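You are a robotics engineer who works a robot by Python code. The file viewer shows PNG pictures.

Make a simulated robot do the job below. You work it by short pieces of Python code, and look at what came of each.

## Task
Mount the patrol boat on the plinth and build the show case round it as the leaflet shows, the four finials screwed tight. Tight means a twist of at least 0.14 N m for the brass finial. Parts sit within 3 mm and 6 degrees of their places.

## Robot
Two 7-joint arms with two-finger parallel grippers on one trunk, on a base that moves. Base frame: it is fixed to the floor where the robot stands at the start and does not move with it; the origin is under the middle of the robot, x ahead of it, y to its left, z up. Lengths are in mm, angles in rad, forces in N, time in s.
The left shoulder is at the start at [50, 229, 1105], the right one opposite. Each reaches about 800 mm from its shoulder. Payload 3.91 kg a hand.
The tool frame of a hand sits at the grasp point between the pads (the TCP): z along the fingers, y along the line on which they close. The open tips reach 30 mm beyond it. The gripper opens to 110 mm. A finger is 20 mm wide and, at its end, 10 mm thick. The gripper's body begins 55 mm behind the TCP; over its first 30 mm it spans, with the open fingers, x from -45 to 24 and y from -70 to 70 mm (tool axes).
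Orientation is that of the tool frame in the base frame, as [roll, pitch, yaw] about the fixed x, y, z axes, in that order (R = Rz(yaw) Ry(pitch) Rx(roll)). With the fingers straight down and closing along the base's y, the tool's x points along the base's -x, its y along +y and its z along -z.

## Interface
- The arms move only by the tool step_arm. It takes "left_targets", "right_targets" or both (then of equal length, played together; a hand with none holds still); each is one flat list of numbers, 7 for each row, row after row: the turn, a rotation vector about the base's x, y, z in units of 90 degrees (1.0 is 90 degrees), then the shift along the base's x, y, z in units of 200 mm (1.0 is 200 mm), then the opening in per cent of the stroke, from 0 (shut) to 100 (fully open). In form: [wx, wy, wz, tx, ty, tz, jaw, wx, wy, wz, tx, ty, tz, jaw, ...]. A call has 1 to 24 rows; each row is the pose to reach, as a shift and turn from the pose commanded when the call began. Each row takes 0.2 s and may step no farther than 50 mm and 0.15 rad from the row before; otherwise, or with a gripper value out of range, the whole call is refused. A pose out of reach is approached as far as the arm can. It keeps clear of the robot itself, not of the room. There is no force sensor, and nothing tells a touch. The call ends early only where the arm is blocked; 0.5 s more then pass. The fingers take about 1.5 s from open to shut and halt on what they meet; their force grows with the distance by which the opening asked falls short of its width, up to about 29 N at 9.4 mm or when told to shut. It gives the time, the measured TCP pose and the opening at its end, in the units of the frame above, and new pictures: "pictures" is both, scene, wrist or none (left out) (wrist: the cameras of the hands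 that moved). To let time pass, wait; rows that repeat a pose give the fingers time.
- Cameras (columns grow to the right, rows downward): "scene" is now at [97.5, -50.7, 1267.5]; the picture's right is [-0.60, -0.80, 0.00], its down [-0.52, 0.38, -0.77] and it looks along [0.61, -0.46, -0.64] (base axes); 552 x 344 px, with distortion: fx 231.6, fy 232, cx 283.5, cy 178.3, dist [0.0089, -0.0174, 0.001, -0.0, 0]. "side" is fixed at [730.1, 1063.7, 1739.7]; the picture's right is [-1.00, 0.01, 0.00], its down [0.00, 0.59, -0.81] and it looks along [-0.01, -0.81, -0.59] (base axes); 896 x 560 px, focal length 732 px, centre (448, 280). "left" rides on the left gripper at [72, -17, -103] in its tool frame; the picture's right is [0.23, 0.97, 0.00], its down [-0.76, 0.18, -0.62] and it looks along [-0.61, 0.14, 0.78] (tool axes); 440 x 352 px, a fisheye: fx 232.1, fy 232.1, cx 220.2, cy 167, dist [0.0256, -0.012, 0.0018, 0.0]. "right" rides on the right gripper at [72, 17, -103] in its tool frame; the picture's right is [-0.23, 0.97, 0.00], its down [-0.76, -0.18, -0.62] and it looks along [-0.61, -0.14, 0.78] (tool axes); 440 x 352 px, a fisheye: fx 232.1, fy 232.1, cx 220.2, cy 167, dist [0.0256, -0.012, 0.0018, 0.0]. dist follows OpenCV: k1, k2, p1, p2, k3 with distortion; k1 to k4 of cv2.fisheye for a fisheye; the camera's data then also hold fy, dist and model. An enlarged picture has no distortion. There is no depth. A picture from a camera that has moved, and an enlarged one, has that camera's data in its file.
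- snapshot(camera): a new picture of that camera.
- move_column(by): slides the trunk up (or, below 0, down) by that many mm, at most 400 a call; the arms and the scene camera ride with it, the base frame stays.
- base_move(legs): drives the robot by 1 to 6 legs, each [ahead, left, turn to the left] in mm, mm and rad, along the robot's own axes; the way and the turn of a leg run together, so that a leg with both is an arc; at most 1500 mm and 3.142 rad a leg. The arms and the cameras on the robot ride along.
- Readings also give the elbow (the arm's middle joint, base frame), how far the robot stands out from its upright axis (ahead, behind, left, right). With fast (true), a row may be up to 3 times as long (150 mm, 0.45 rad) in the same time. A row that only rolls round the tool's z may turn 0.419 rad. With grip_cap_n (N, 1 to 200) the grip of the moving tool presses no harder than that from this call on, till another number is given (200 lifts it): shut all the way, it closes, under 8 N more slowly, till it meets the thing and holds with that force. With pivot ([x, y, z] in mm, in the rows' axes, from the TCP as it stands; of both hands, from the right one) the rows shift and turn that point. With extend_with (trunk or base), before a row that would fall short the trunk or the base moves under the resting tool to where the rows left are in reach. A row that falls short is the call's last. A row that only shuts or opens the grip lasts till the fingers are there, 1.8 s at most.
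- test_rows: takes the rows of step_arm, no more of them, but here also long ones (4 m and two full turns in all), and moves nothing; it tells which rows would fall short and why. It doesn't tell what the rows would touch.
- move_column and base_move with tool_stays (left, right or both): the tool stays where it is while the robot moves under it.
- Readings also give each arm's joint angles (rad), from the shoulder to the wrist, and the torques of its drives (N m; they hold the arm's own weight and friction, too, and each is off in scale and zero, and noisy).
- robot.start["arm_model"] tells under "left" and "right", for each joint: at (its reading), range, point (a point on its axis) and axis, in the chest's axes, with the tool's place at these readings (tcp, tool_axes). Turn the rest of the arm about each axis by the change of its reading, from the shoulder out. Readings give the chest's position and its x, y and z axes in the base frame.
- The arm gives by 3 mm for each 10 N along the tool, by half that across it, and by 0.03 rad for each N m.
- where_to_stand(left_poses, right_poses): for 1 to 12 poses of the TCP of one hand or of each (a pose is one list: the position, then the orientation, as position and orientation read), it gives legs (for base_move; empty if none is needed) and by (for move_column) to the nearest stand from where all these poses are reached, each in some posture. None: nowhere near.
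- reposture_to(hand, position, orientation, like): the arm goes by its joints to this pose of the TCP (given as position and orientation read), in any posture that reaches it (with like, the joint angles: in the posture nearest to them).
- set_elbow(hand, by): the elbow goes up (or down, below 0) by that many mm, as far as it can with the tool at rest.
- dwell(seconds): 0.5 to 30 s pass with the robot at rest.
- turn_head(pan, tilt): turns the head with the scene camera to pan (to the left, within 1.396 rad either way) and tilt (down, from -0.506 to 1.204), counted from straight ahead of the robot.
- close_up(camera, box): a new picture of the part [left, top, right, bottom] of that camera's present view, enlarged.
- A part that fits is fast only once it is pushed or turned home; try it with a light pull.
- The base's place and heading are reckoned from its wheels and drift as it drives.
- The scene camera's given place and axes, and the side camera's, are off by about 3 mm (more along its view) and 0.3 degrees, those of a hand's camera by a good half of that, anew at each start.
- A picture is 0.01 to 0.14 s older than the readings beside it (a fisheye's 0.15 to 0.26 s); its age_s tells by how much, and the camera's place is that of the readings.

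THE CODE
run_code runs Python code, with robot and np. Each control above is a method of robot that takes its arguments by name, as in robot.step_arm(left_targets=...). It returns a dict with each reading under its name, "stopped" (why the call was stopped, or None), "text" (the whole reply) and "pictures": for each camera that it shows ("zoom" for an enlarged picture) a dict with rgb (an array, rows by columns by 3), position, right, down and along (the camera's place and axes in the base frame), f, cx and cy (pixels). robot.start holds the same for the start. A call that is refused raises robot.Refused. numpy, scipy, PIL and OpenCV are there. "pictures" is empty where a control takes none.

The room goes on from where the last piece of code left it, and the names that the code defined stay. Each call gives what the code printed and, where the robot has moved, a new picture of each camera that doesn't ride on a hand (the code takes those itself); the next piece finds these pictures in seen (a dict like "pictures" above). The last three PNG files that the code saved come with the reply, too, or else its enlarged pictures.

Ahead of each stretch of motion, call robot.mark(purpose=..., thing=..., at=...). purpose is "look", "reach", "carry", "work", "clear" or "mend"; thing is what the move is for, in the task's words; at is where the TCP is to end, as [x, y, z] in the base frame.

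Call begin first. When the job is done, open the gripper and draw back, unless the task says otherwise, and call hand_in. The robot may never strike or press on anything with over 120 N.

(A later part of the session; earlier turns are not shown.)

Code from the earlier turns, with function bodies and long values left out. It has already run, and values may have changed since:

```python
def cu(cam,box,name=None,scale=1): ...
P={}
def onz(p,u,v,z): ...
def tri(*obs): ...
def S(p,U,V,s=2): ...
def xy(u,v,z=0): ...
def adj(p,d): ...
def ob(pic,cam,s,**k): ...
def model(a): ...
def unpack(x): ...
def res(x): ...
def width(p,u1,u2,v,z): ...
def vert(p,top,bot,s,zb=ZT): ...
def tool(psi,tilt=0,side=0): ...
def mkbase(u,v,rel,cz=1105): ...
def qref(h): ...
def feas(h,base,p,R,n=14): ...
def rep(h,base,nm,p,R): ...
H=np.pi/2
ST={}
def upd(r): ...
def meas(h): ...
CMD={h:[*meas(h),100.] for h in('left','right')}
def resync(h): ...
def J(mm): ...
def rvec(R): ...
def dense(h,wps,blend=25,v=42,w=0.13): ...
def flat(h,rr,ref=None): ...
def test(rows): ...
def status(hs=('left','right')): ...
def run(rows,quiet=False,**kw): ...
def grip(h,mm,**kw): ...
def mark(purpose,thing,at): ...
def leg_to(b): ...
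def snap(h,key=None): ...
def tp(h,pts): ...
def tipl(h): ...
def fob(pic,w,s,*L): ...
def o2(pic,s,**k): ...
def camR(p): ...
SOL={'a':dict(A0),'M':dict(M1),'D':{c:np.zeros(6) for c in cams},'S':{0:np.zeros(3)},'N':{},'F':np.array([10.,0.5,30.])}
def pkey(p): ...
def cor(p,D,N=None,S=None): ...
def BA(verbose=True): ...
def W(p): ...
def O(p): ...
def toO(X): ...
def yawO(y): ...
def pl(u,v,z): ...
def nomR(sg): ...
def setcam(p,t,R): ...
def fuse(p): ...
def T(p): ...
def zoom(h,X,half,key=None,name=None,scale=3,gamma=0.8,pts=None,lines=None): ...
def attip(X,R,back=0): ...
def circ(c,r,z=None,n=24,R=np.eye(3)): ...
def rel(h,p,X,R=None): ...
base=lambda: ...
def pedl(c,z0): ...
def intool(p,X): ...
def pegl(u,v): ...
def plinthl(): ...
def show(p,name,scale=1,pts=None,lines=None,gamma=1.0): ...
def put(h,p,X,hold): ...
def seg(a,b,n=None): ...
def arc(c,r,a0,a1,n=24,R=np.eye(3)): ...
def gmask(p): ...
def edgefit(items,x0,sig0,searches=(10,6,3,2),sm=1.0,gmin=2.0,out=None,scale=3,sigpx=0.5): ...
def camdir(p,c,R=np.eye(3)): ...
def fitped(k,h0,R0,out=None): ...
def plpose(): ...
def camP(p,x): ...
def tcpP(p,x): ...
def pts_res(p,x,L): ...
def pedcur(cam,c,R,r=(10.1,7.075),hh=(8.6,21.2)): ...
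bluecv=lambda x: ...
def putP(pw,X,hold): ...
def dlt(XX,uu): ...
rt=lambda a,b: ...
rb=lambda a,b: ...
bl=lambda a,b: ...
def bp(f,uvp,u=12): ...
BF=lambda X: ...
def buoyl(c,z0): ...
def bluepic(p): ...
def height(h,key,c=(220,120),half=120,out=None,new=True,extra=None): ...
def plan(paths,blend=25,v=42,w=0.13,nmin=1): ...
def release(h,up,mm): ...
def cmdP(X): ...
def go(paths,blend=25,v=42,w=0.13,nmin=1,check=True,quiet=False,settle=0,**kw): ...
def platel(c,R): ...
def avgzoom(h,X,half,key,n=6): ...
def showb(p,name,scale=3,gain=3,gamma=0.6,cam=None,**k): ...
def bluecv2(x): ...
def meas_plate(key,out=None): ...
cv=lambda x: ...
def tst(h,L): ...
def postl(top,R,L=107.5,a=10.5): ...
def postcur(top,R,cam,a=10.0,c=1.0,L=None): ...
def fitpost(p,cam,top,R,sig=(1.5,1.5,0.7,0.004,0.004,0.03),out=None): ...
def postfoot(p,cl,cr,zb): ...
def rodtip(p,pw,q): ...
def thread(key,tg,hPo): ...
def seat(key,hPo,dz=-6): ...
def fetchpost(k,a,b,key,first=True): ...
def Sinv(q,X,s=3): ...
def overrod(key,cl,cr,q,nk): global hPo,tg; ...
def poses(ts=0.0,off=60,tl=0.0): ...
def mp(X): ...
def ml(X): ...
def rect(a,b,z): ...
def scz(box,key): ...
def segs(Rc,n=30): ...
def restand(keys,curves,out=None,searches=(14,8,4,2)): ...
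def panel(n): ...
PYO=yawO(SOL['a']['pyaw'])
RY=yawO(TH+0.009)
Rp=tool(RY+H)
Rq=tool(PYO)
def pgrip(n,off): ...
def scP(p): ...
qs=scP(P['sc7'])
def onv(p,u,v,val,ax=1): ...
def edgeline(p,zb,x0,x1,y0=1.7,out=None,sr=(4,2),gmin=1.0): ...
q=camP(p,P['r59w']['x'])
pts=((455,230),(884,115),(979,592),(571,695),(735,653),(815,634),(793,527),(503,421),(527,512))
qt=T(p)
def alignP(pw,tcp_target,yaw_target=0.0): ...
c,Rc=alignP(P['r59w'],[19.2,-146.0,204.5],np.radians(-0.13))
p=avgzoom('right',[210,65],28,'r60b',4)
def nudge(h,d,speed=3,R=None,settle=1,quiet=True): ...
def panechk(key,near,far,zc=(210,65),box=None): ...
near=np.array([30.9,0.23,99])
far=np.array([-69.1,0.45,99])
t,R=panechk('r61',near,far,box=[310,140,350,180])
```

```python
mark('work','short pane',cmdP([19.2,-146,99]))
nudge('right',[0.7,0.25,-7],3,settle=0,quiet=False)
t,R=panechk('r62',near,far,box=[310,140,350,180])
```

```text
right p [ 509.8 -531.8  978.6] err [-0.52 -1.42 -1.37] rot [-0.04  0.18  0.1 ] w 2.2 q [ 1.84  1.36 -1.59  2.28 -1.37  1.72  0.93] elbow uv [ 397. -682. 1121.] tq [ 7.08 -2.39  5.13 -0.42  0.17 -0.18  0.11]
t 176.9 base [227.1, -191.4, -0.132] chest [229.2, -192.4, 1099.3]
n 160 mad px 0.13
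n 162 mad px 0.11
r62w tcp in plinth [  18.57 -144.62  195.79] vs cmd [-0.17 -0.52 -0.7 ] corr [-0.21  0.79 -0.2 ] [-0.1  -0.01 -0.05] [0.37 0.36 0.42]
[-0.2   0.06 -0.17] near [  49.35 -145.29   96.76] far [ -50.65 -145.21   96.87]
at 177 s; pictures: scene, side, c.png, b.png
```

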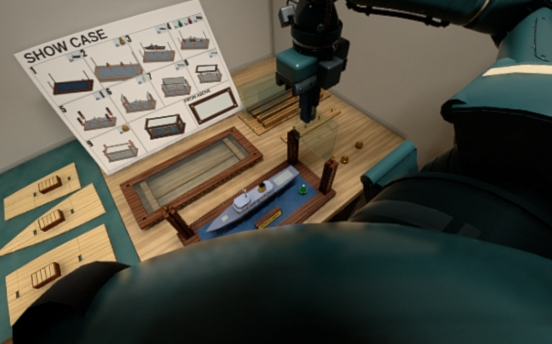

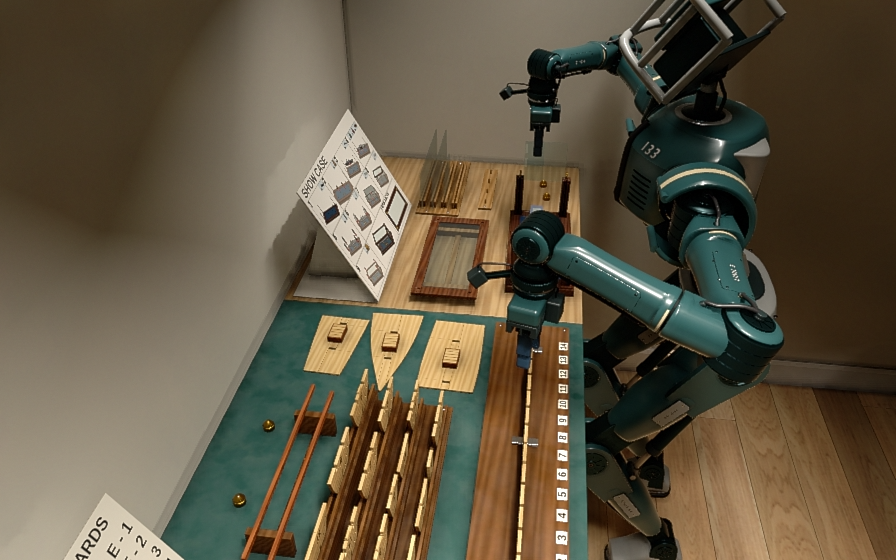

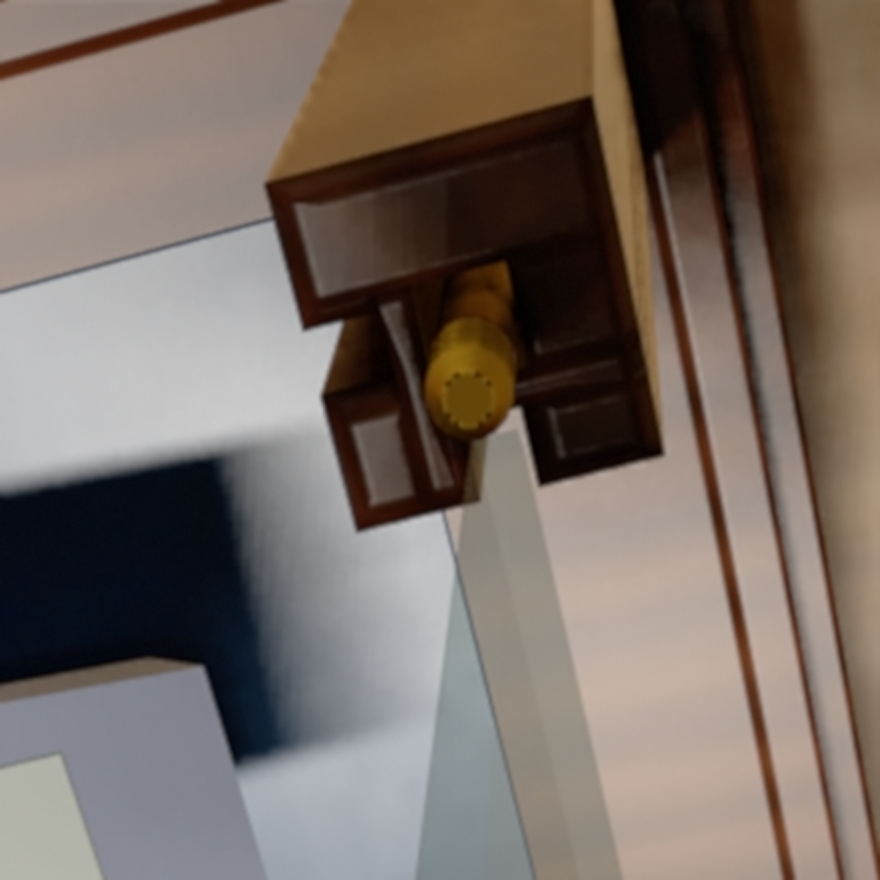

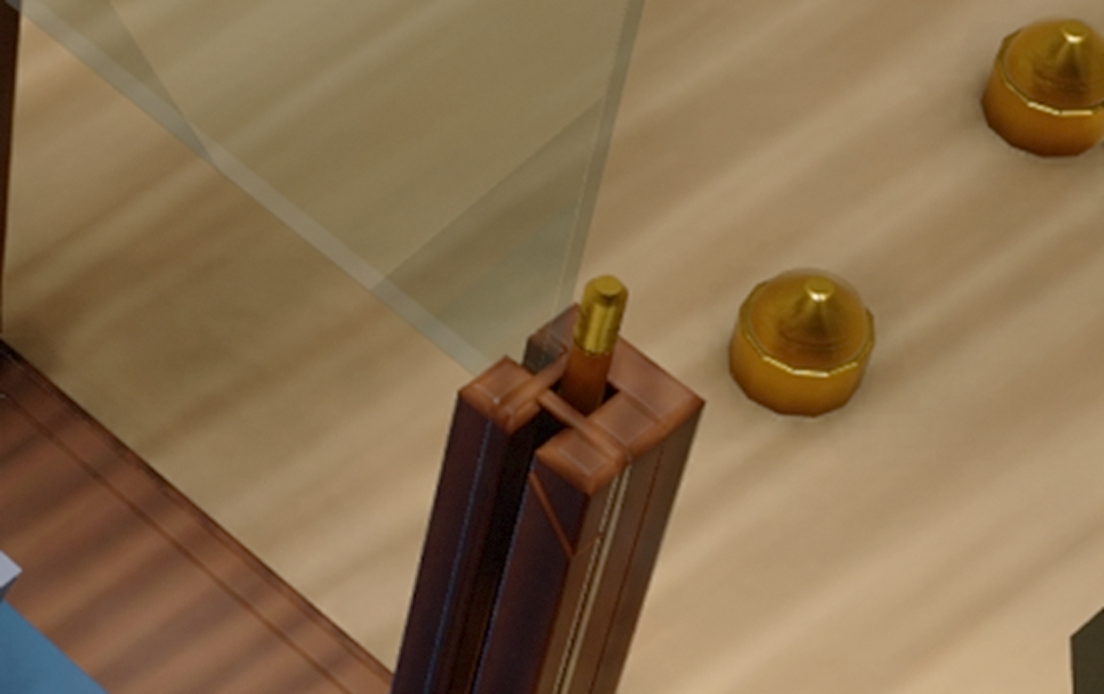

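```python
c=CMD['right'][0]+plpose()[1]@np.array([0.6,-0.6,0])
go({'right':[(c+[0,0,-20],None,None,12),(c+[0,0,-92],None,None,20),(c+[0,0,-96],None,None,4)]},blend=1)
t,R=height('right','r63w');print('near',t+R@near,'far',t+R@far)
nudge('right',[0,0,-4.5],2.5,settle=0,quiet=False)
t,R=height('right','r64w');print('near',t+R@near,'far',t+R@far)
p=avgzoom('right',[210,90],60,'r64',2);showb(p,'a.png',2,gain=1.2)
scz([280,120,350,200],'sc9');show(W(P['sc9']),'b.png',2,gamma=0.7)
```

```text
right p [ 512.6 -532.4  883.9] err [ 1.75 -1.36 -0.07] rot [-0.04  0.18  0.1 ] w 2.2 q [ 1.62  1.37 -1.74  2.3  -1.64  1.48  0.92] elbow uv [ 395. -684. 1102.] tq [ 7.19 -0.77  5.44  0.8   0.18 -0.14  0.05]
t 179.1 base [227.1, -191.4, -0.132] chest [229.0, -192.1, 1101.9]
n 100 mad px 0.08
n 100 mad px 0.18
r63w tcp in plinth [  19.82 -141.63   99.37] vs cmd [ 0.48  3.08 -1.11] corr [-1.66  3.69 -0.3 ] [-0.13 -0.01  0.03] [0.18 0.25 0.37]
near [  50.52 -142.36    0.31] far [ -49.48 -142.4     0.52]
right p [ 512.6 -532.4  883.8] err [ 1.75 -1.36  4.33] rot [-0.04  0.18  0.04] w 2.2 q [ 1.62  1.37 -1.74  2.3  -1.64  1.48  0.92] elbow uv [ 395. -684. 1102.] tq [ 4.23 -1.96  3.07  0.52  0.01 -0.48  0.08]
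t 179.8 base [227.1, -191.4, -0.132] chest [228.6, -191.7, 1102.1]
n 99 mad px 0.07
n 100 mad px 0.18
r64w tcp in plinth [  19.86 -141.56   99.38] vs cmd [0.52 3.14 3.4 ] corr [-1.68  3.77 -0.2 ] [-0.1  -0.01  0.06] [0.18 0.25 0.37]
near [  50.53 -142.28    0.31] far [ -49.47 -142.26    0.54]
at 180 s; pictures: scene, side, a.png, b.png
```

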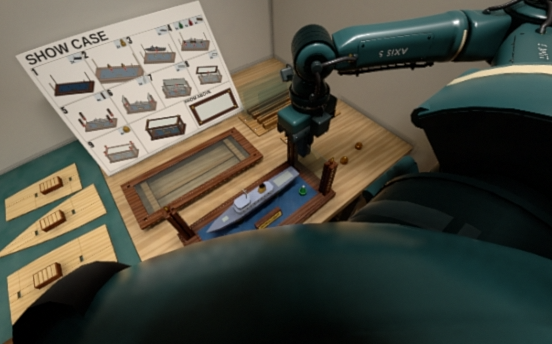

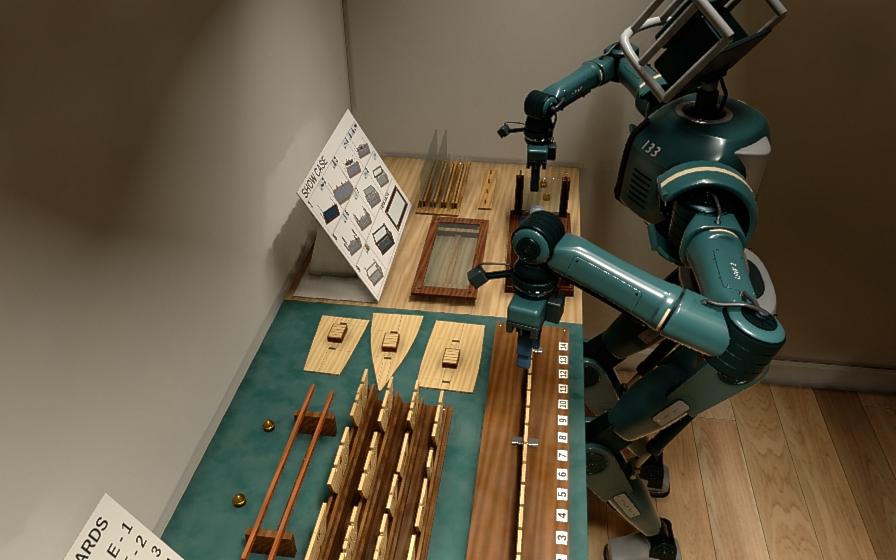

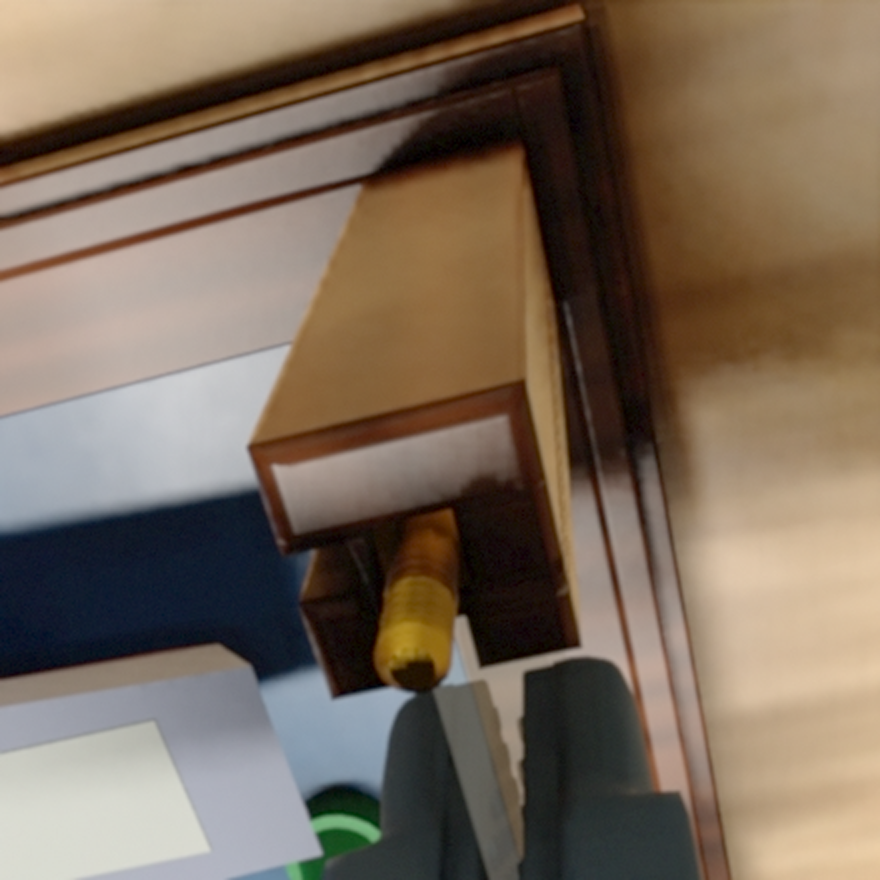

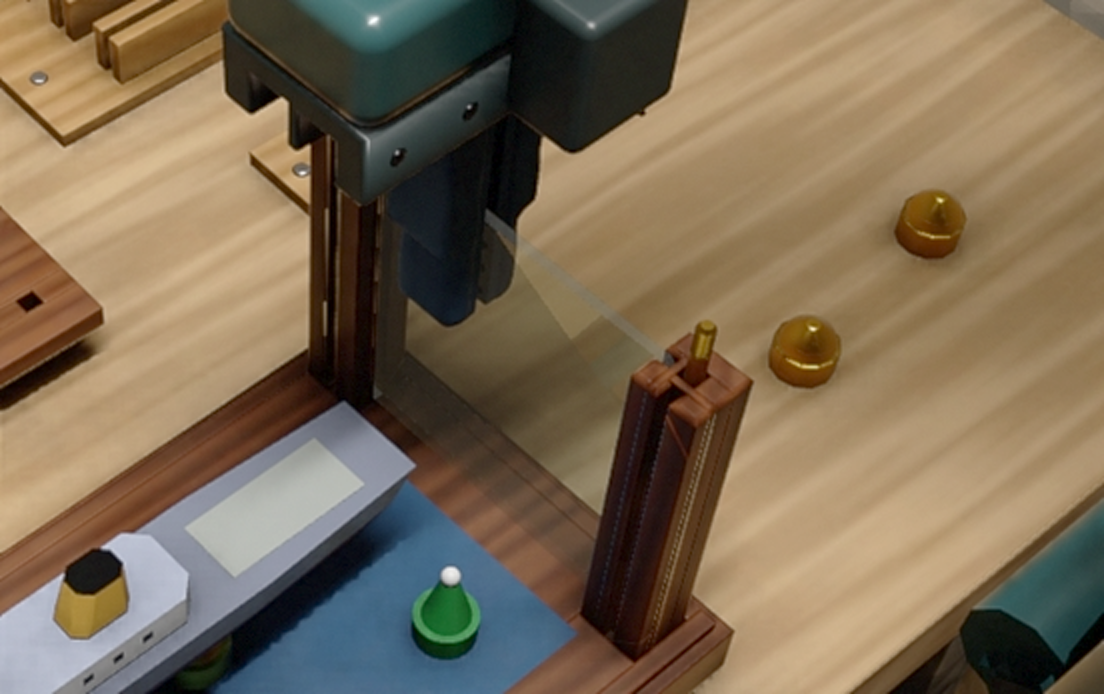

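```python
mark('clear','short pane',CMD['right'][0]+[0,0,70]);release('right',4,13)
c=CMD['right'][0];g=xy(814.9,-542.3+19.3,866)
mark('reach','short pane',g)
go({'right':[(c+[0,0,72],None,J(14)),(g+xy(-40,15,80),Rp,J(15)),(g+[0,0,62],Rp,J(15)),(g+[0,0,43],Rp,J(15))]},blend=25,settle=1)
p=avgzoom('right',[220,110],80,'r65',3);showb(p,'a.png',3,gain=1.0,gamma=0.8,cam=T(p),lines=[[[30.7,0,40],[-70,0,40]],[[30.7,0,40],[30.7,0,142]]])
```

```text
right p [ 730.8 -636.1  908.1] err [ 0.02 -0.84 -0.9 ] rot [0.04 0.32 0.24] w 14.2 q [ 1.66  0.87 -1.72  1.2  -1.49  1.51 -1.24] elbow uv [ 526. -605. 1117.] tq [14.58 -1.69  6.02 -0.14  0.14  0.03  0.09]
t 184.8 base [227.1, -191.4, -0.132] chest [228.1, -192.5, 1100.1]
at 185 s; pictures: scene, side, a.png
```

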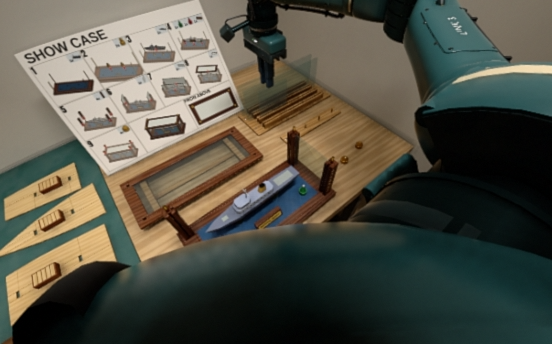

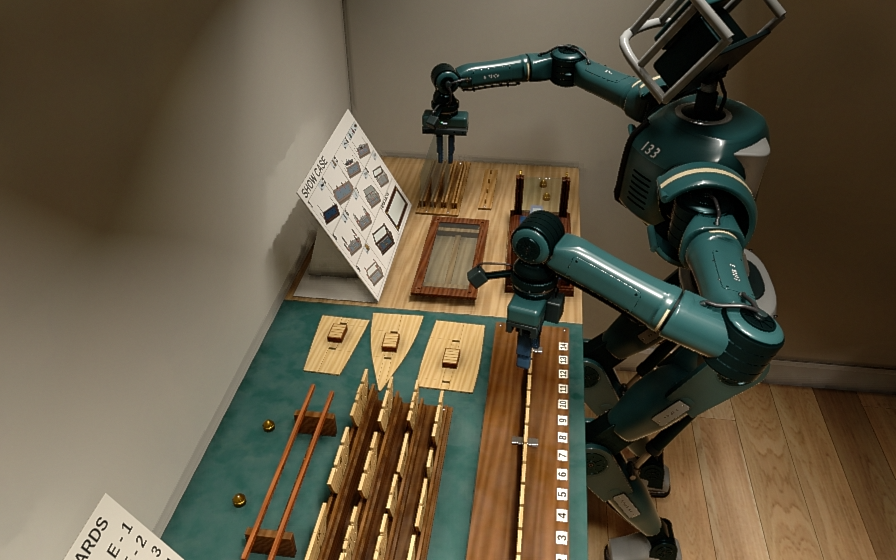

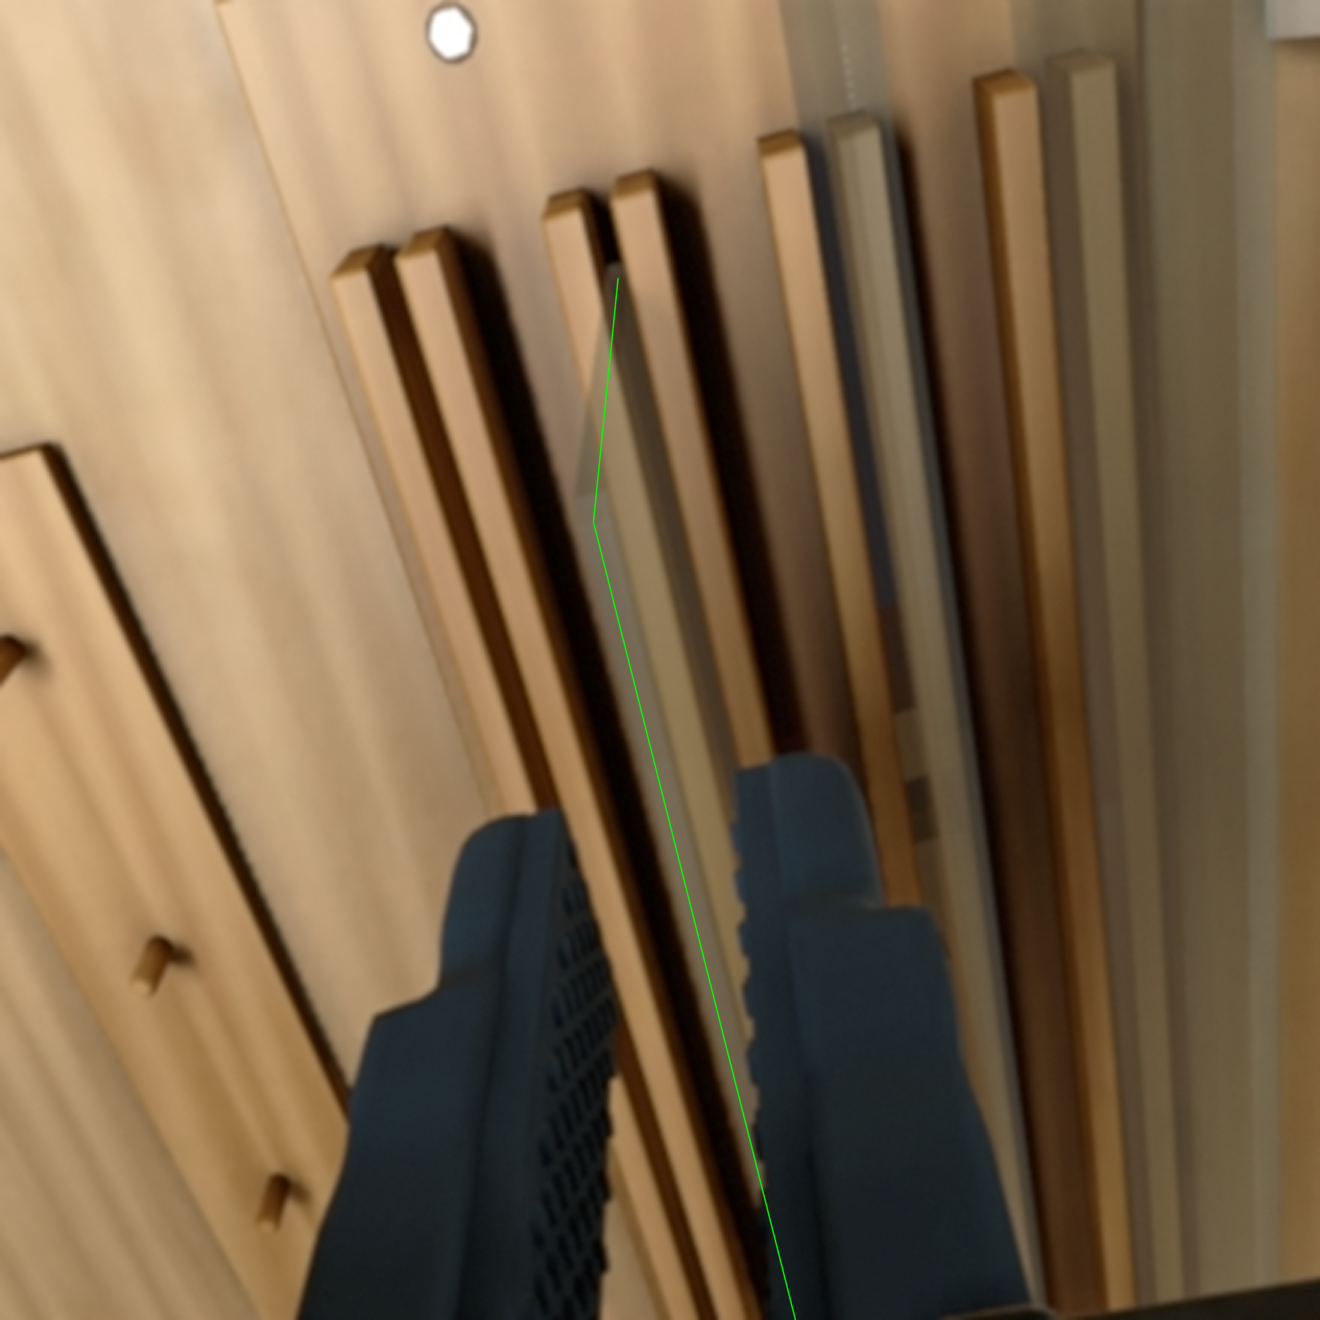

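```python
g=g+xy(0,1.5,0)
go({'right':[(g,None,J(11),20)]},quiet=True);grip('right',0)
assert 0.5<ST['right_width']<5
tq=cmdP([19,146,126+99])
mark('carry','short pane',cmdP([19,146,99]))
go({'right':[(g+[0,0,34],None,None,16),(g+xy(-25,10,95),tool(RY+H-0.05),None),(g+xy(-130,170,158),tool(PYO+0.7),None),(tq+xy(0,0,14),Rq,None),(tq,Rq,None)]},blend=30,settle=1)
p=avgzoom('right',[210,80],55,'r66',3);showb(p,'a.png',3,gain=1.2)
p=avgzoom('right',[210,65],28,'r66b',6);showb(p,'b.png',3,gain=1.0,gamma=0.8)
height('right','r66w',out='c.png')
```

```text
right p [ 731.8 -634.1  865.4] err [ 0.8  -0.33 -0.6 ] rot [0.03 0.2  0.24] w 2.5 q [ 1.58  0.86 -1.73  1.19 -1.51  1.43 -1.24] elbow uv [ 531. -602. 1100.] tq [14.66 -0.74  5.7   0.25  0.11 -0.04  0.11]
t 186.6 base [227.1, -191.4, -0.132] chest [228.1, -192.5, 1100.1]
right p [ 542.3 -243.9 1008.4] err [-0.38 -1.81 -0.09] rot [ 0.21  0.03 -0.01] w 2.4 q [ 1.99  0.33 -1.63  2.02 -1.18  1.47  1.64] elbow uv [ 584. -462. 1220.] tq [11.26  0.6   5.6  -1.59  0.05 -0.01  0.03]
t 190.6 base [227.1, -191.4, -0.132] chest [229.3, -191.5, 1097.5]
n 144 mad px 0.13
n 144 mad px 0.18
r66w tcp in plinth [ 18.41 145.81 224.31] vs cmd [-0.59 -0.19 -0.69] corr [-0.83  1.22 -0.19] [ 0.02  0.01 -0.1 ] [0.42 0.42 0.43]
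at 191 s; pictures: scene, side, a.png, b.png, c.png
```

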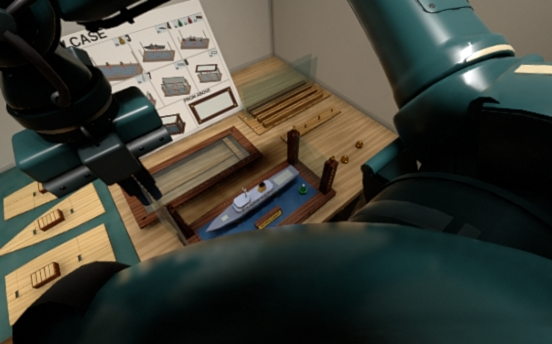

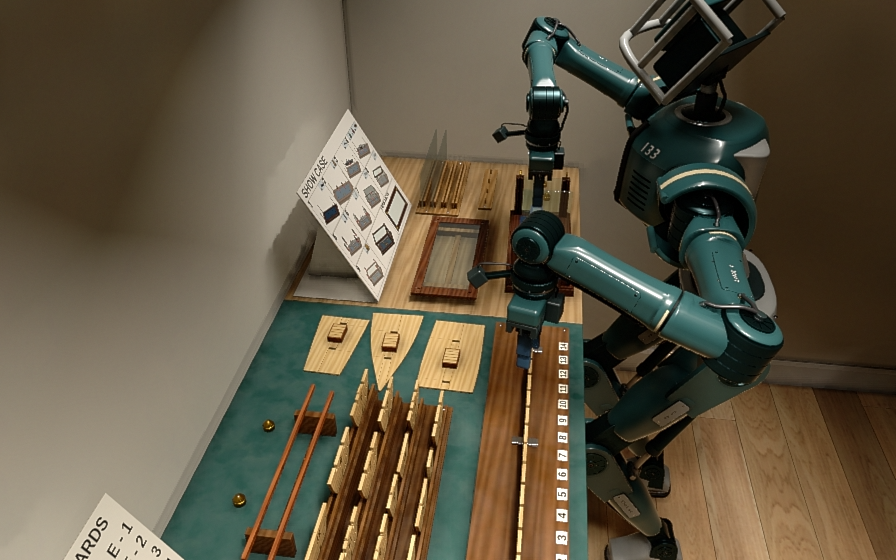

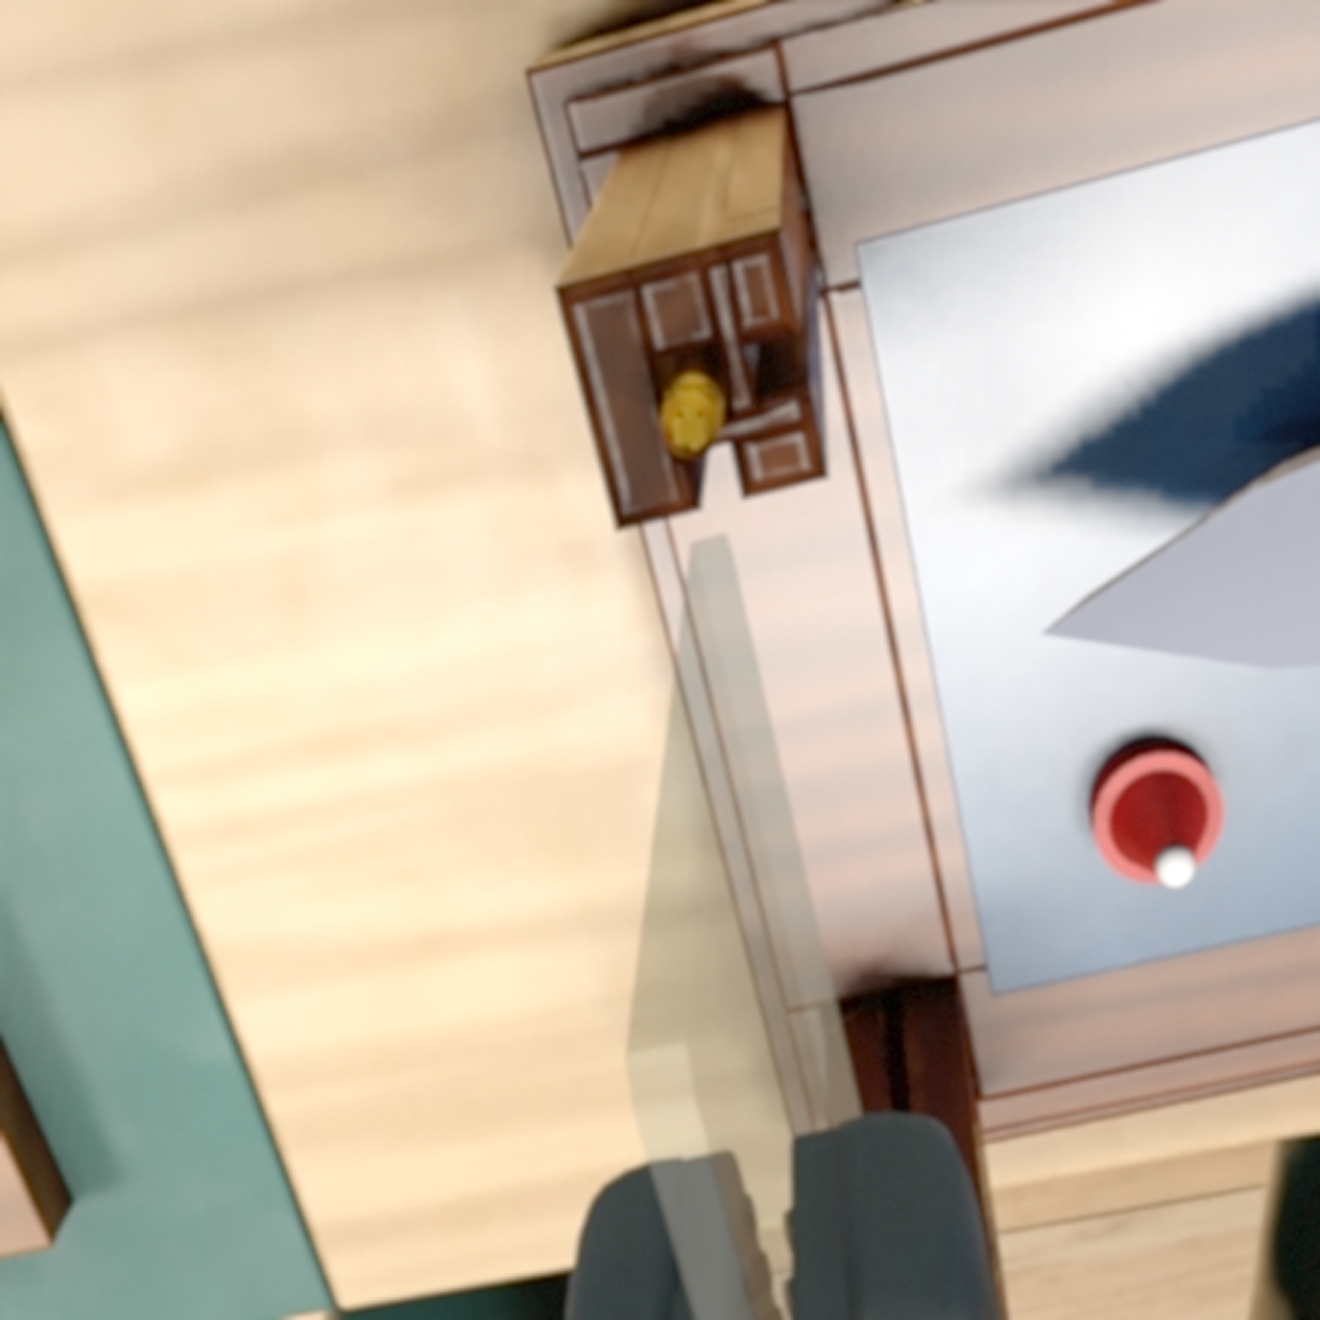

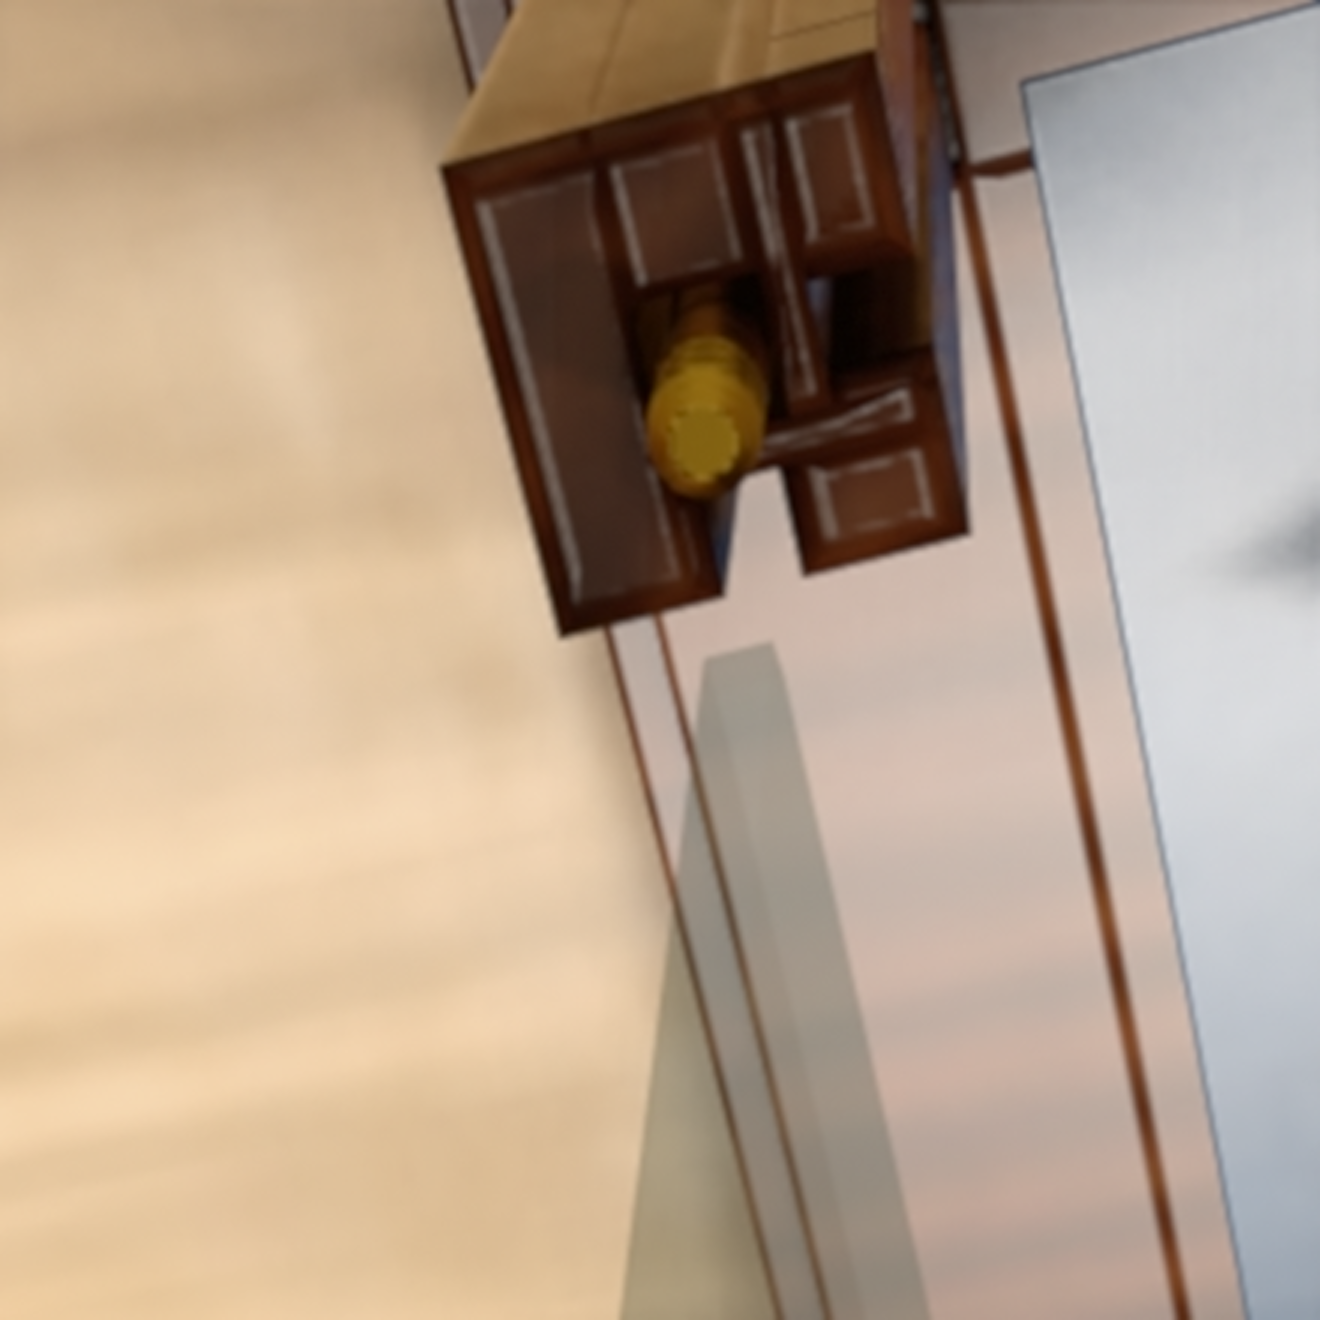

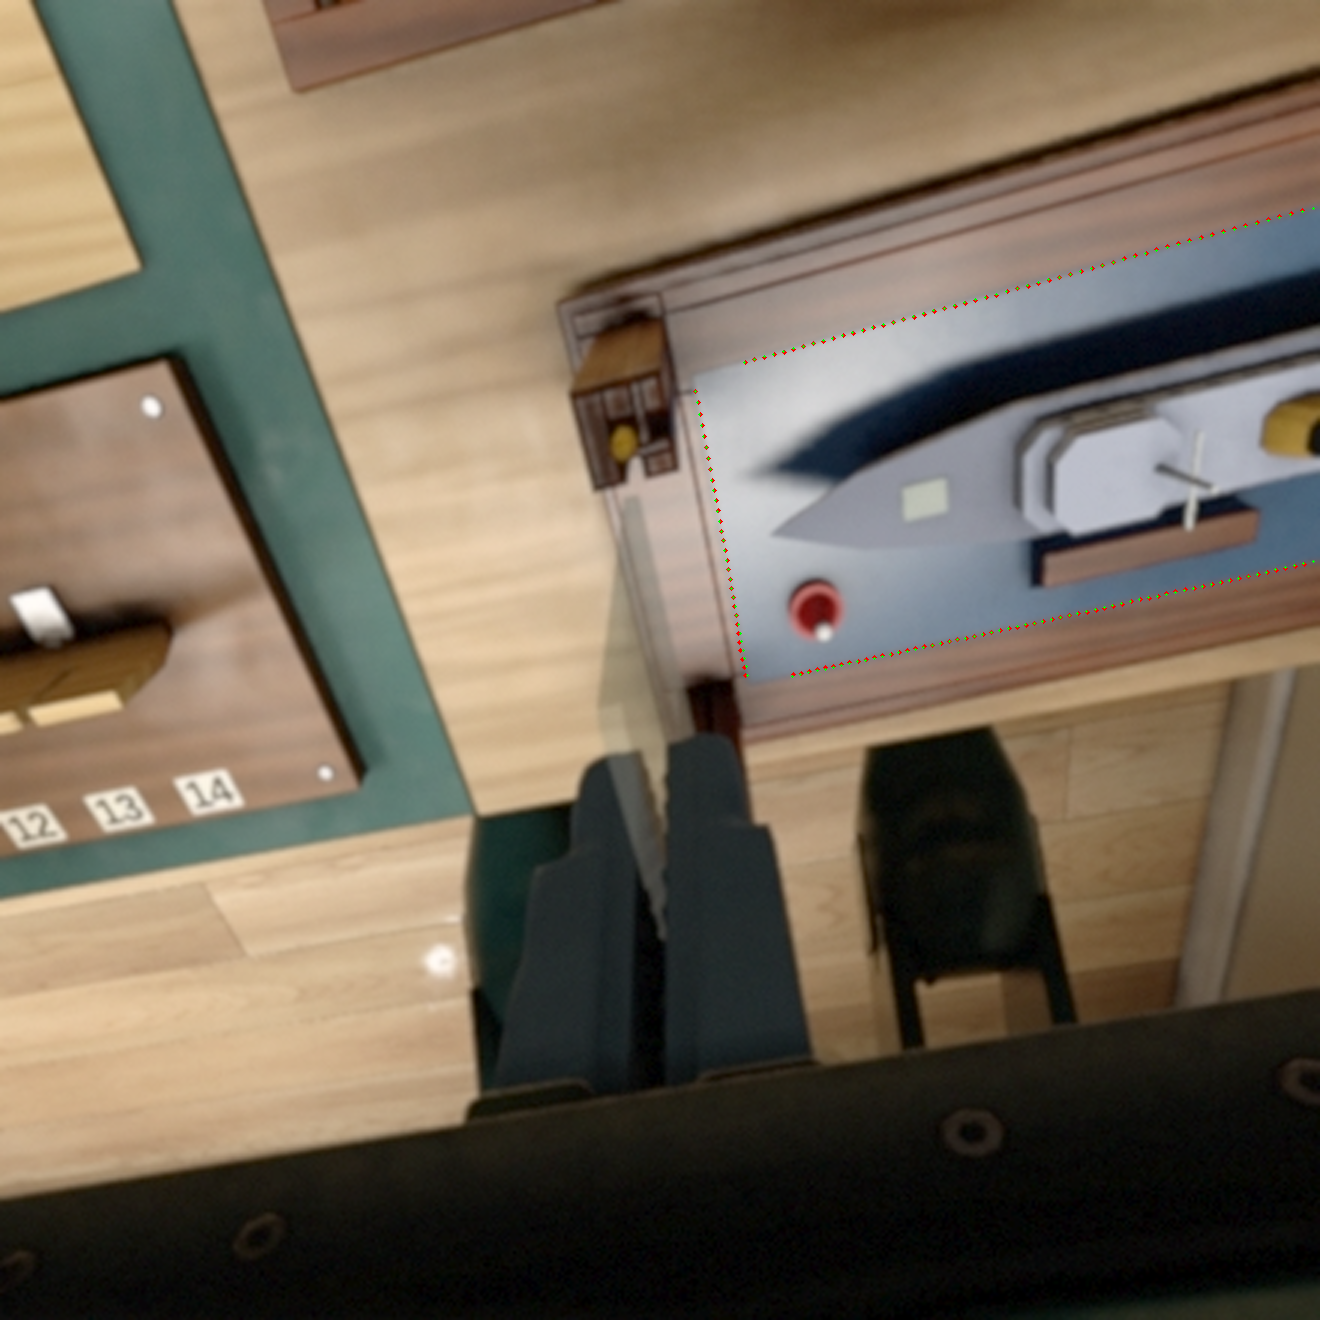

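```python
def samecam(p,pw):
    "camera of p in the plinth frame, with the TCP pose fitted in pw"
    t,R=tcpP(pw,pw['x']);return cor(setcam(p,t,R),SOL['D'][p['cam']])
q=samecam(P['r66b'],P['r66w']);G=np.array([onz(*S(q,U,V,3),102) for U,V in ((724,594),(805,576),(780,467),(441,166),(872,52))]);print(G)
qt=T(P['r66b']);a=onz(*S(qt,706,659,3),96);b=onz(*S(qt,773,642,3),96);print(a,b)
e=edgeline(P['r66'],99,-12,27)
near=np.array([(a[0]+b[0])/2,(a[1]+b[1])/2,99]);far=near+[-100,-100*e[1],0]
t,R=tcpP(P['r66w'],P['r66w']['x']);print(np.degrees(rvec(R@tool(0).T)),t+R@near,t+R@far)
vg=G[:2,1].mean()
c,Rc=alignP(P['r66w'],[50.3-near[0],vg+near[1],105.3+99],e[1]);print(c-CMD['right'][0])
go({'right':[(c+[0,0,12],Rc,None,8),(c,Rc,None,8)]},blend=3,settle=1)
t,R=panechk('r67',near,far)
```

```text
[[ 46.12 148.19 102.  ]
 [ 46.01 144.3  102.  ]
 [ 50.76 144.33 102.  ]
 [ 65.93 156.1  102.  ]
 [ 65.8  136.41 102.  ]]
[31.01 -1.23 96.  ] [31.02  1.66 96.  ]
n 40 mad px 0.07
edge y0 1.63 slope -0.21 deg [0.03 0.  ]
[ 0.22  0.09 -0.14] [ 49.26 145.9  125.25] [-50.74 145.78 125.42]
[  0.94   0.55 -20.01]
right p [ 545.1 -243.2  987.1] err [ 1.48 -1.66 -1.38] rot [ 0.05 -0.2   0.17] w 2.4 q [ 1.96  0.32 -1.67  2.03 -1.23  1.44  1.65] elbow uv [ 585. -458. 1208.] tq [11.58 -0.2   5.65 -1.47  0.05 -0.03  0.13]
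t 191.8 base [227.1, -191.4, -0.132] chest [229.4, -191.5, 1097.5]
n 138 mad px 0.11
n 138 mad px 0.18
r67w tcp in plinth [ 20.22 146.4  204.07] vs cmd [ 0.35 -0.25 -0.93] corr [-1.03  0.85  0.04] [-0.    0.01 -0.09] [0.38 0.38 0.41]
[-0.13 -0.25 -0.06] near [ 51.66 145.93 105.2 ] far [-48.34 145.67 104.77]
at 192 s; pictures: scene, side, c.png
```

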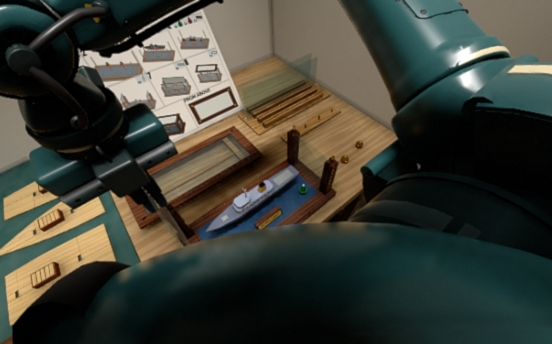

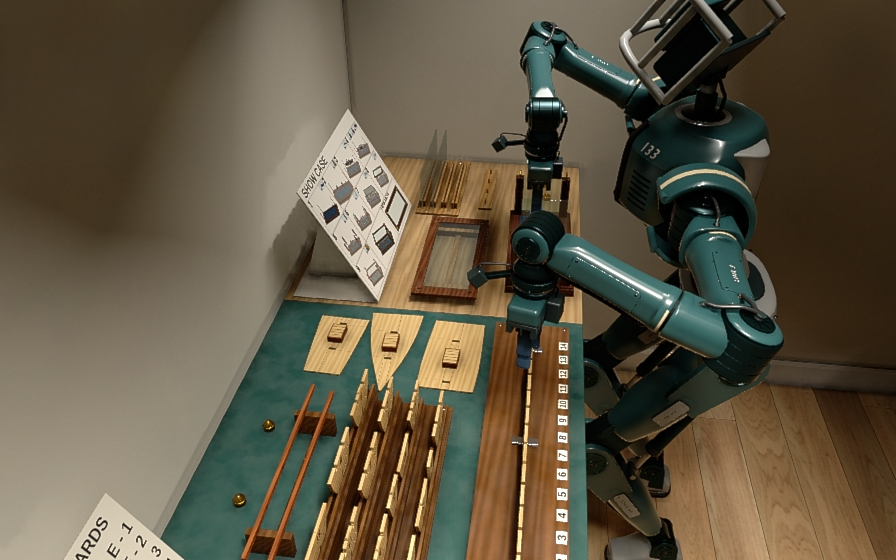

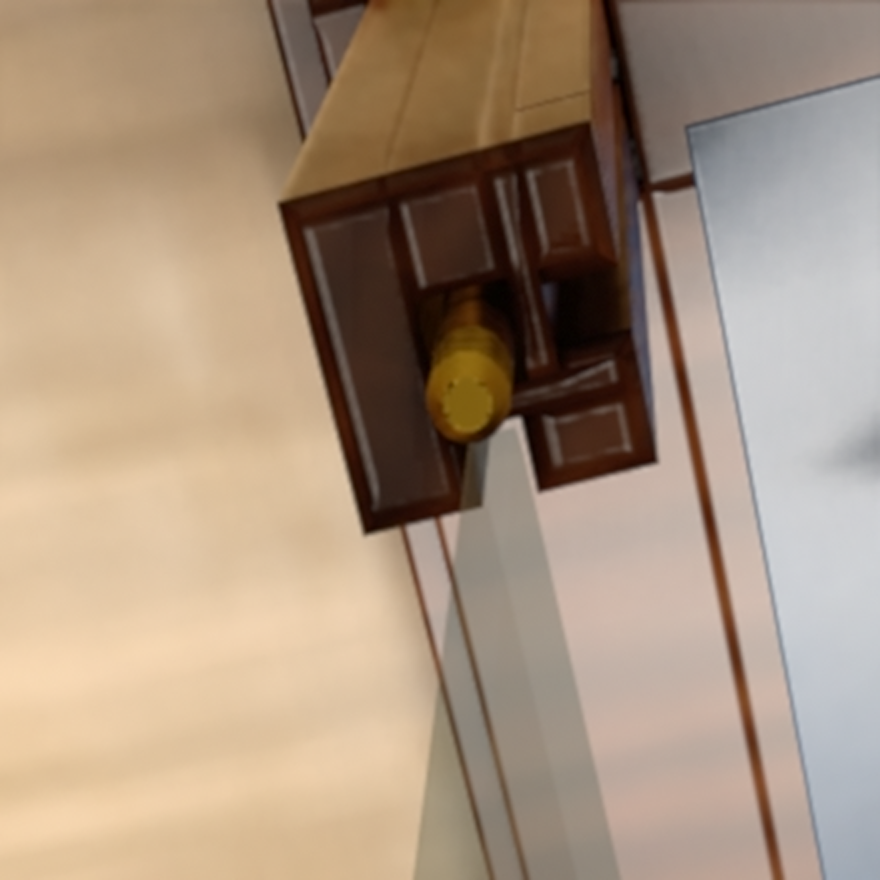

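```python
mark('work','short pane',cmdP([19.2,146,99]))
c=CMD['right'][0]+plpose()[1]@np.array([-1.3,0.2,0])
go({'right':[(c+[0,0,-0.7],None,None,2),(c+[0,0,-7],None,None,2.5)]},blend=0.3)
t,R=panechk('r68',near,far)
q=cu('side',[500,150,590,240]);show(q,'b.png',1.2)
```

```text
right p [ 542.  -242.4  979.4] err [-0.35 -1.21 -2.08] rot [ 0.05 -0.2   0.17] w 2.4 q [ 1.95  0.32 -1.68  2.05 -1.24  1.43  1.67] elbow uv [ 592. -457. 1209.] tq [11.02  0.33  5.41 -1.69  0.2  -0.03  0.01]
t 193.2 base [227.1, -191.4, -0.132] chest [229.4, -191.5, 1097.5]
n 136 mad px 0.12
n 136 mad px 0.17
r68w tcp in plinth [ 17.75 146.36 196.09] vs cmd [-0.83 -0.49 -1.91] corr [-0.81  0.93 -0.6 ] [-0.    0.   -0.19] [0.37 0.37 0.4 ]
[-0.15 -0.31 -0.16] near [ 49.3  145.78  97.26] far [-50.7  145.71  96.71]
at 193 s; pictures: scene, side, c.png, b.png
```

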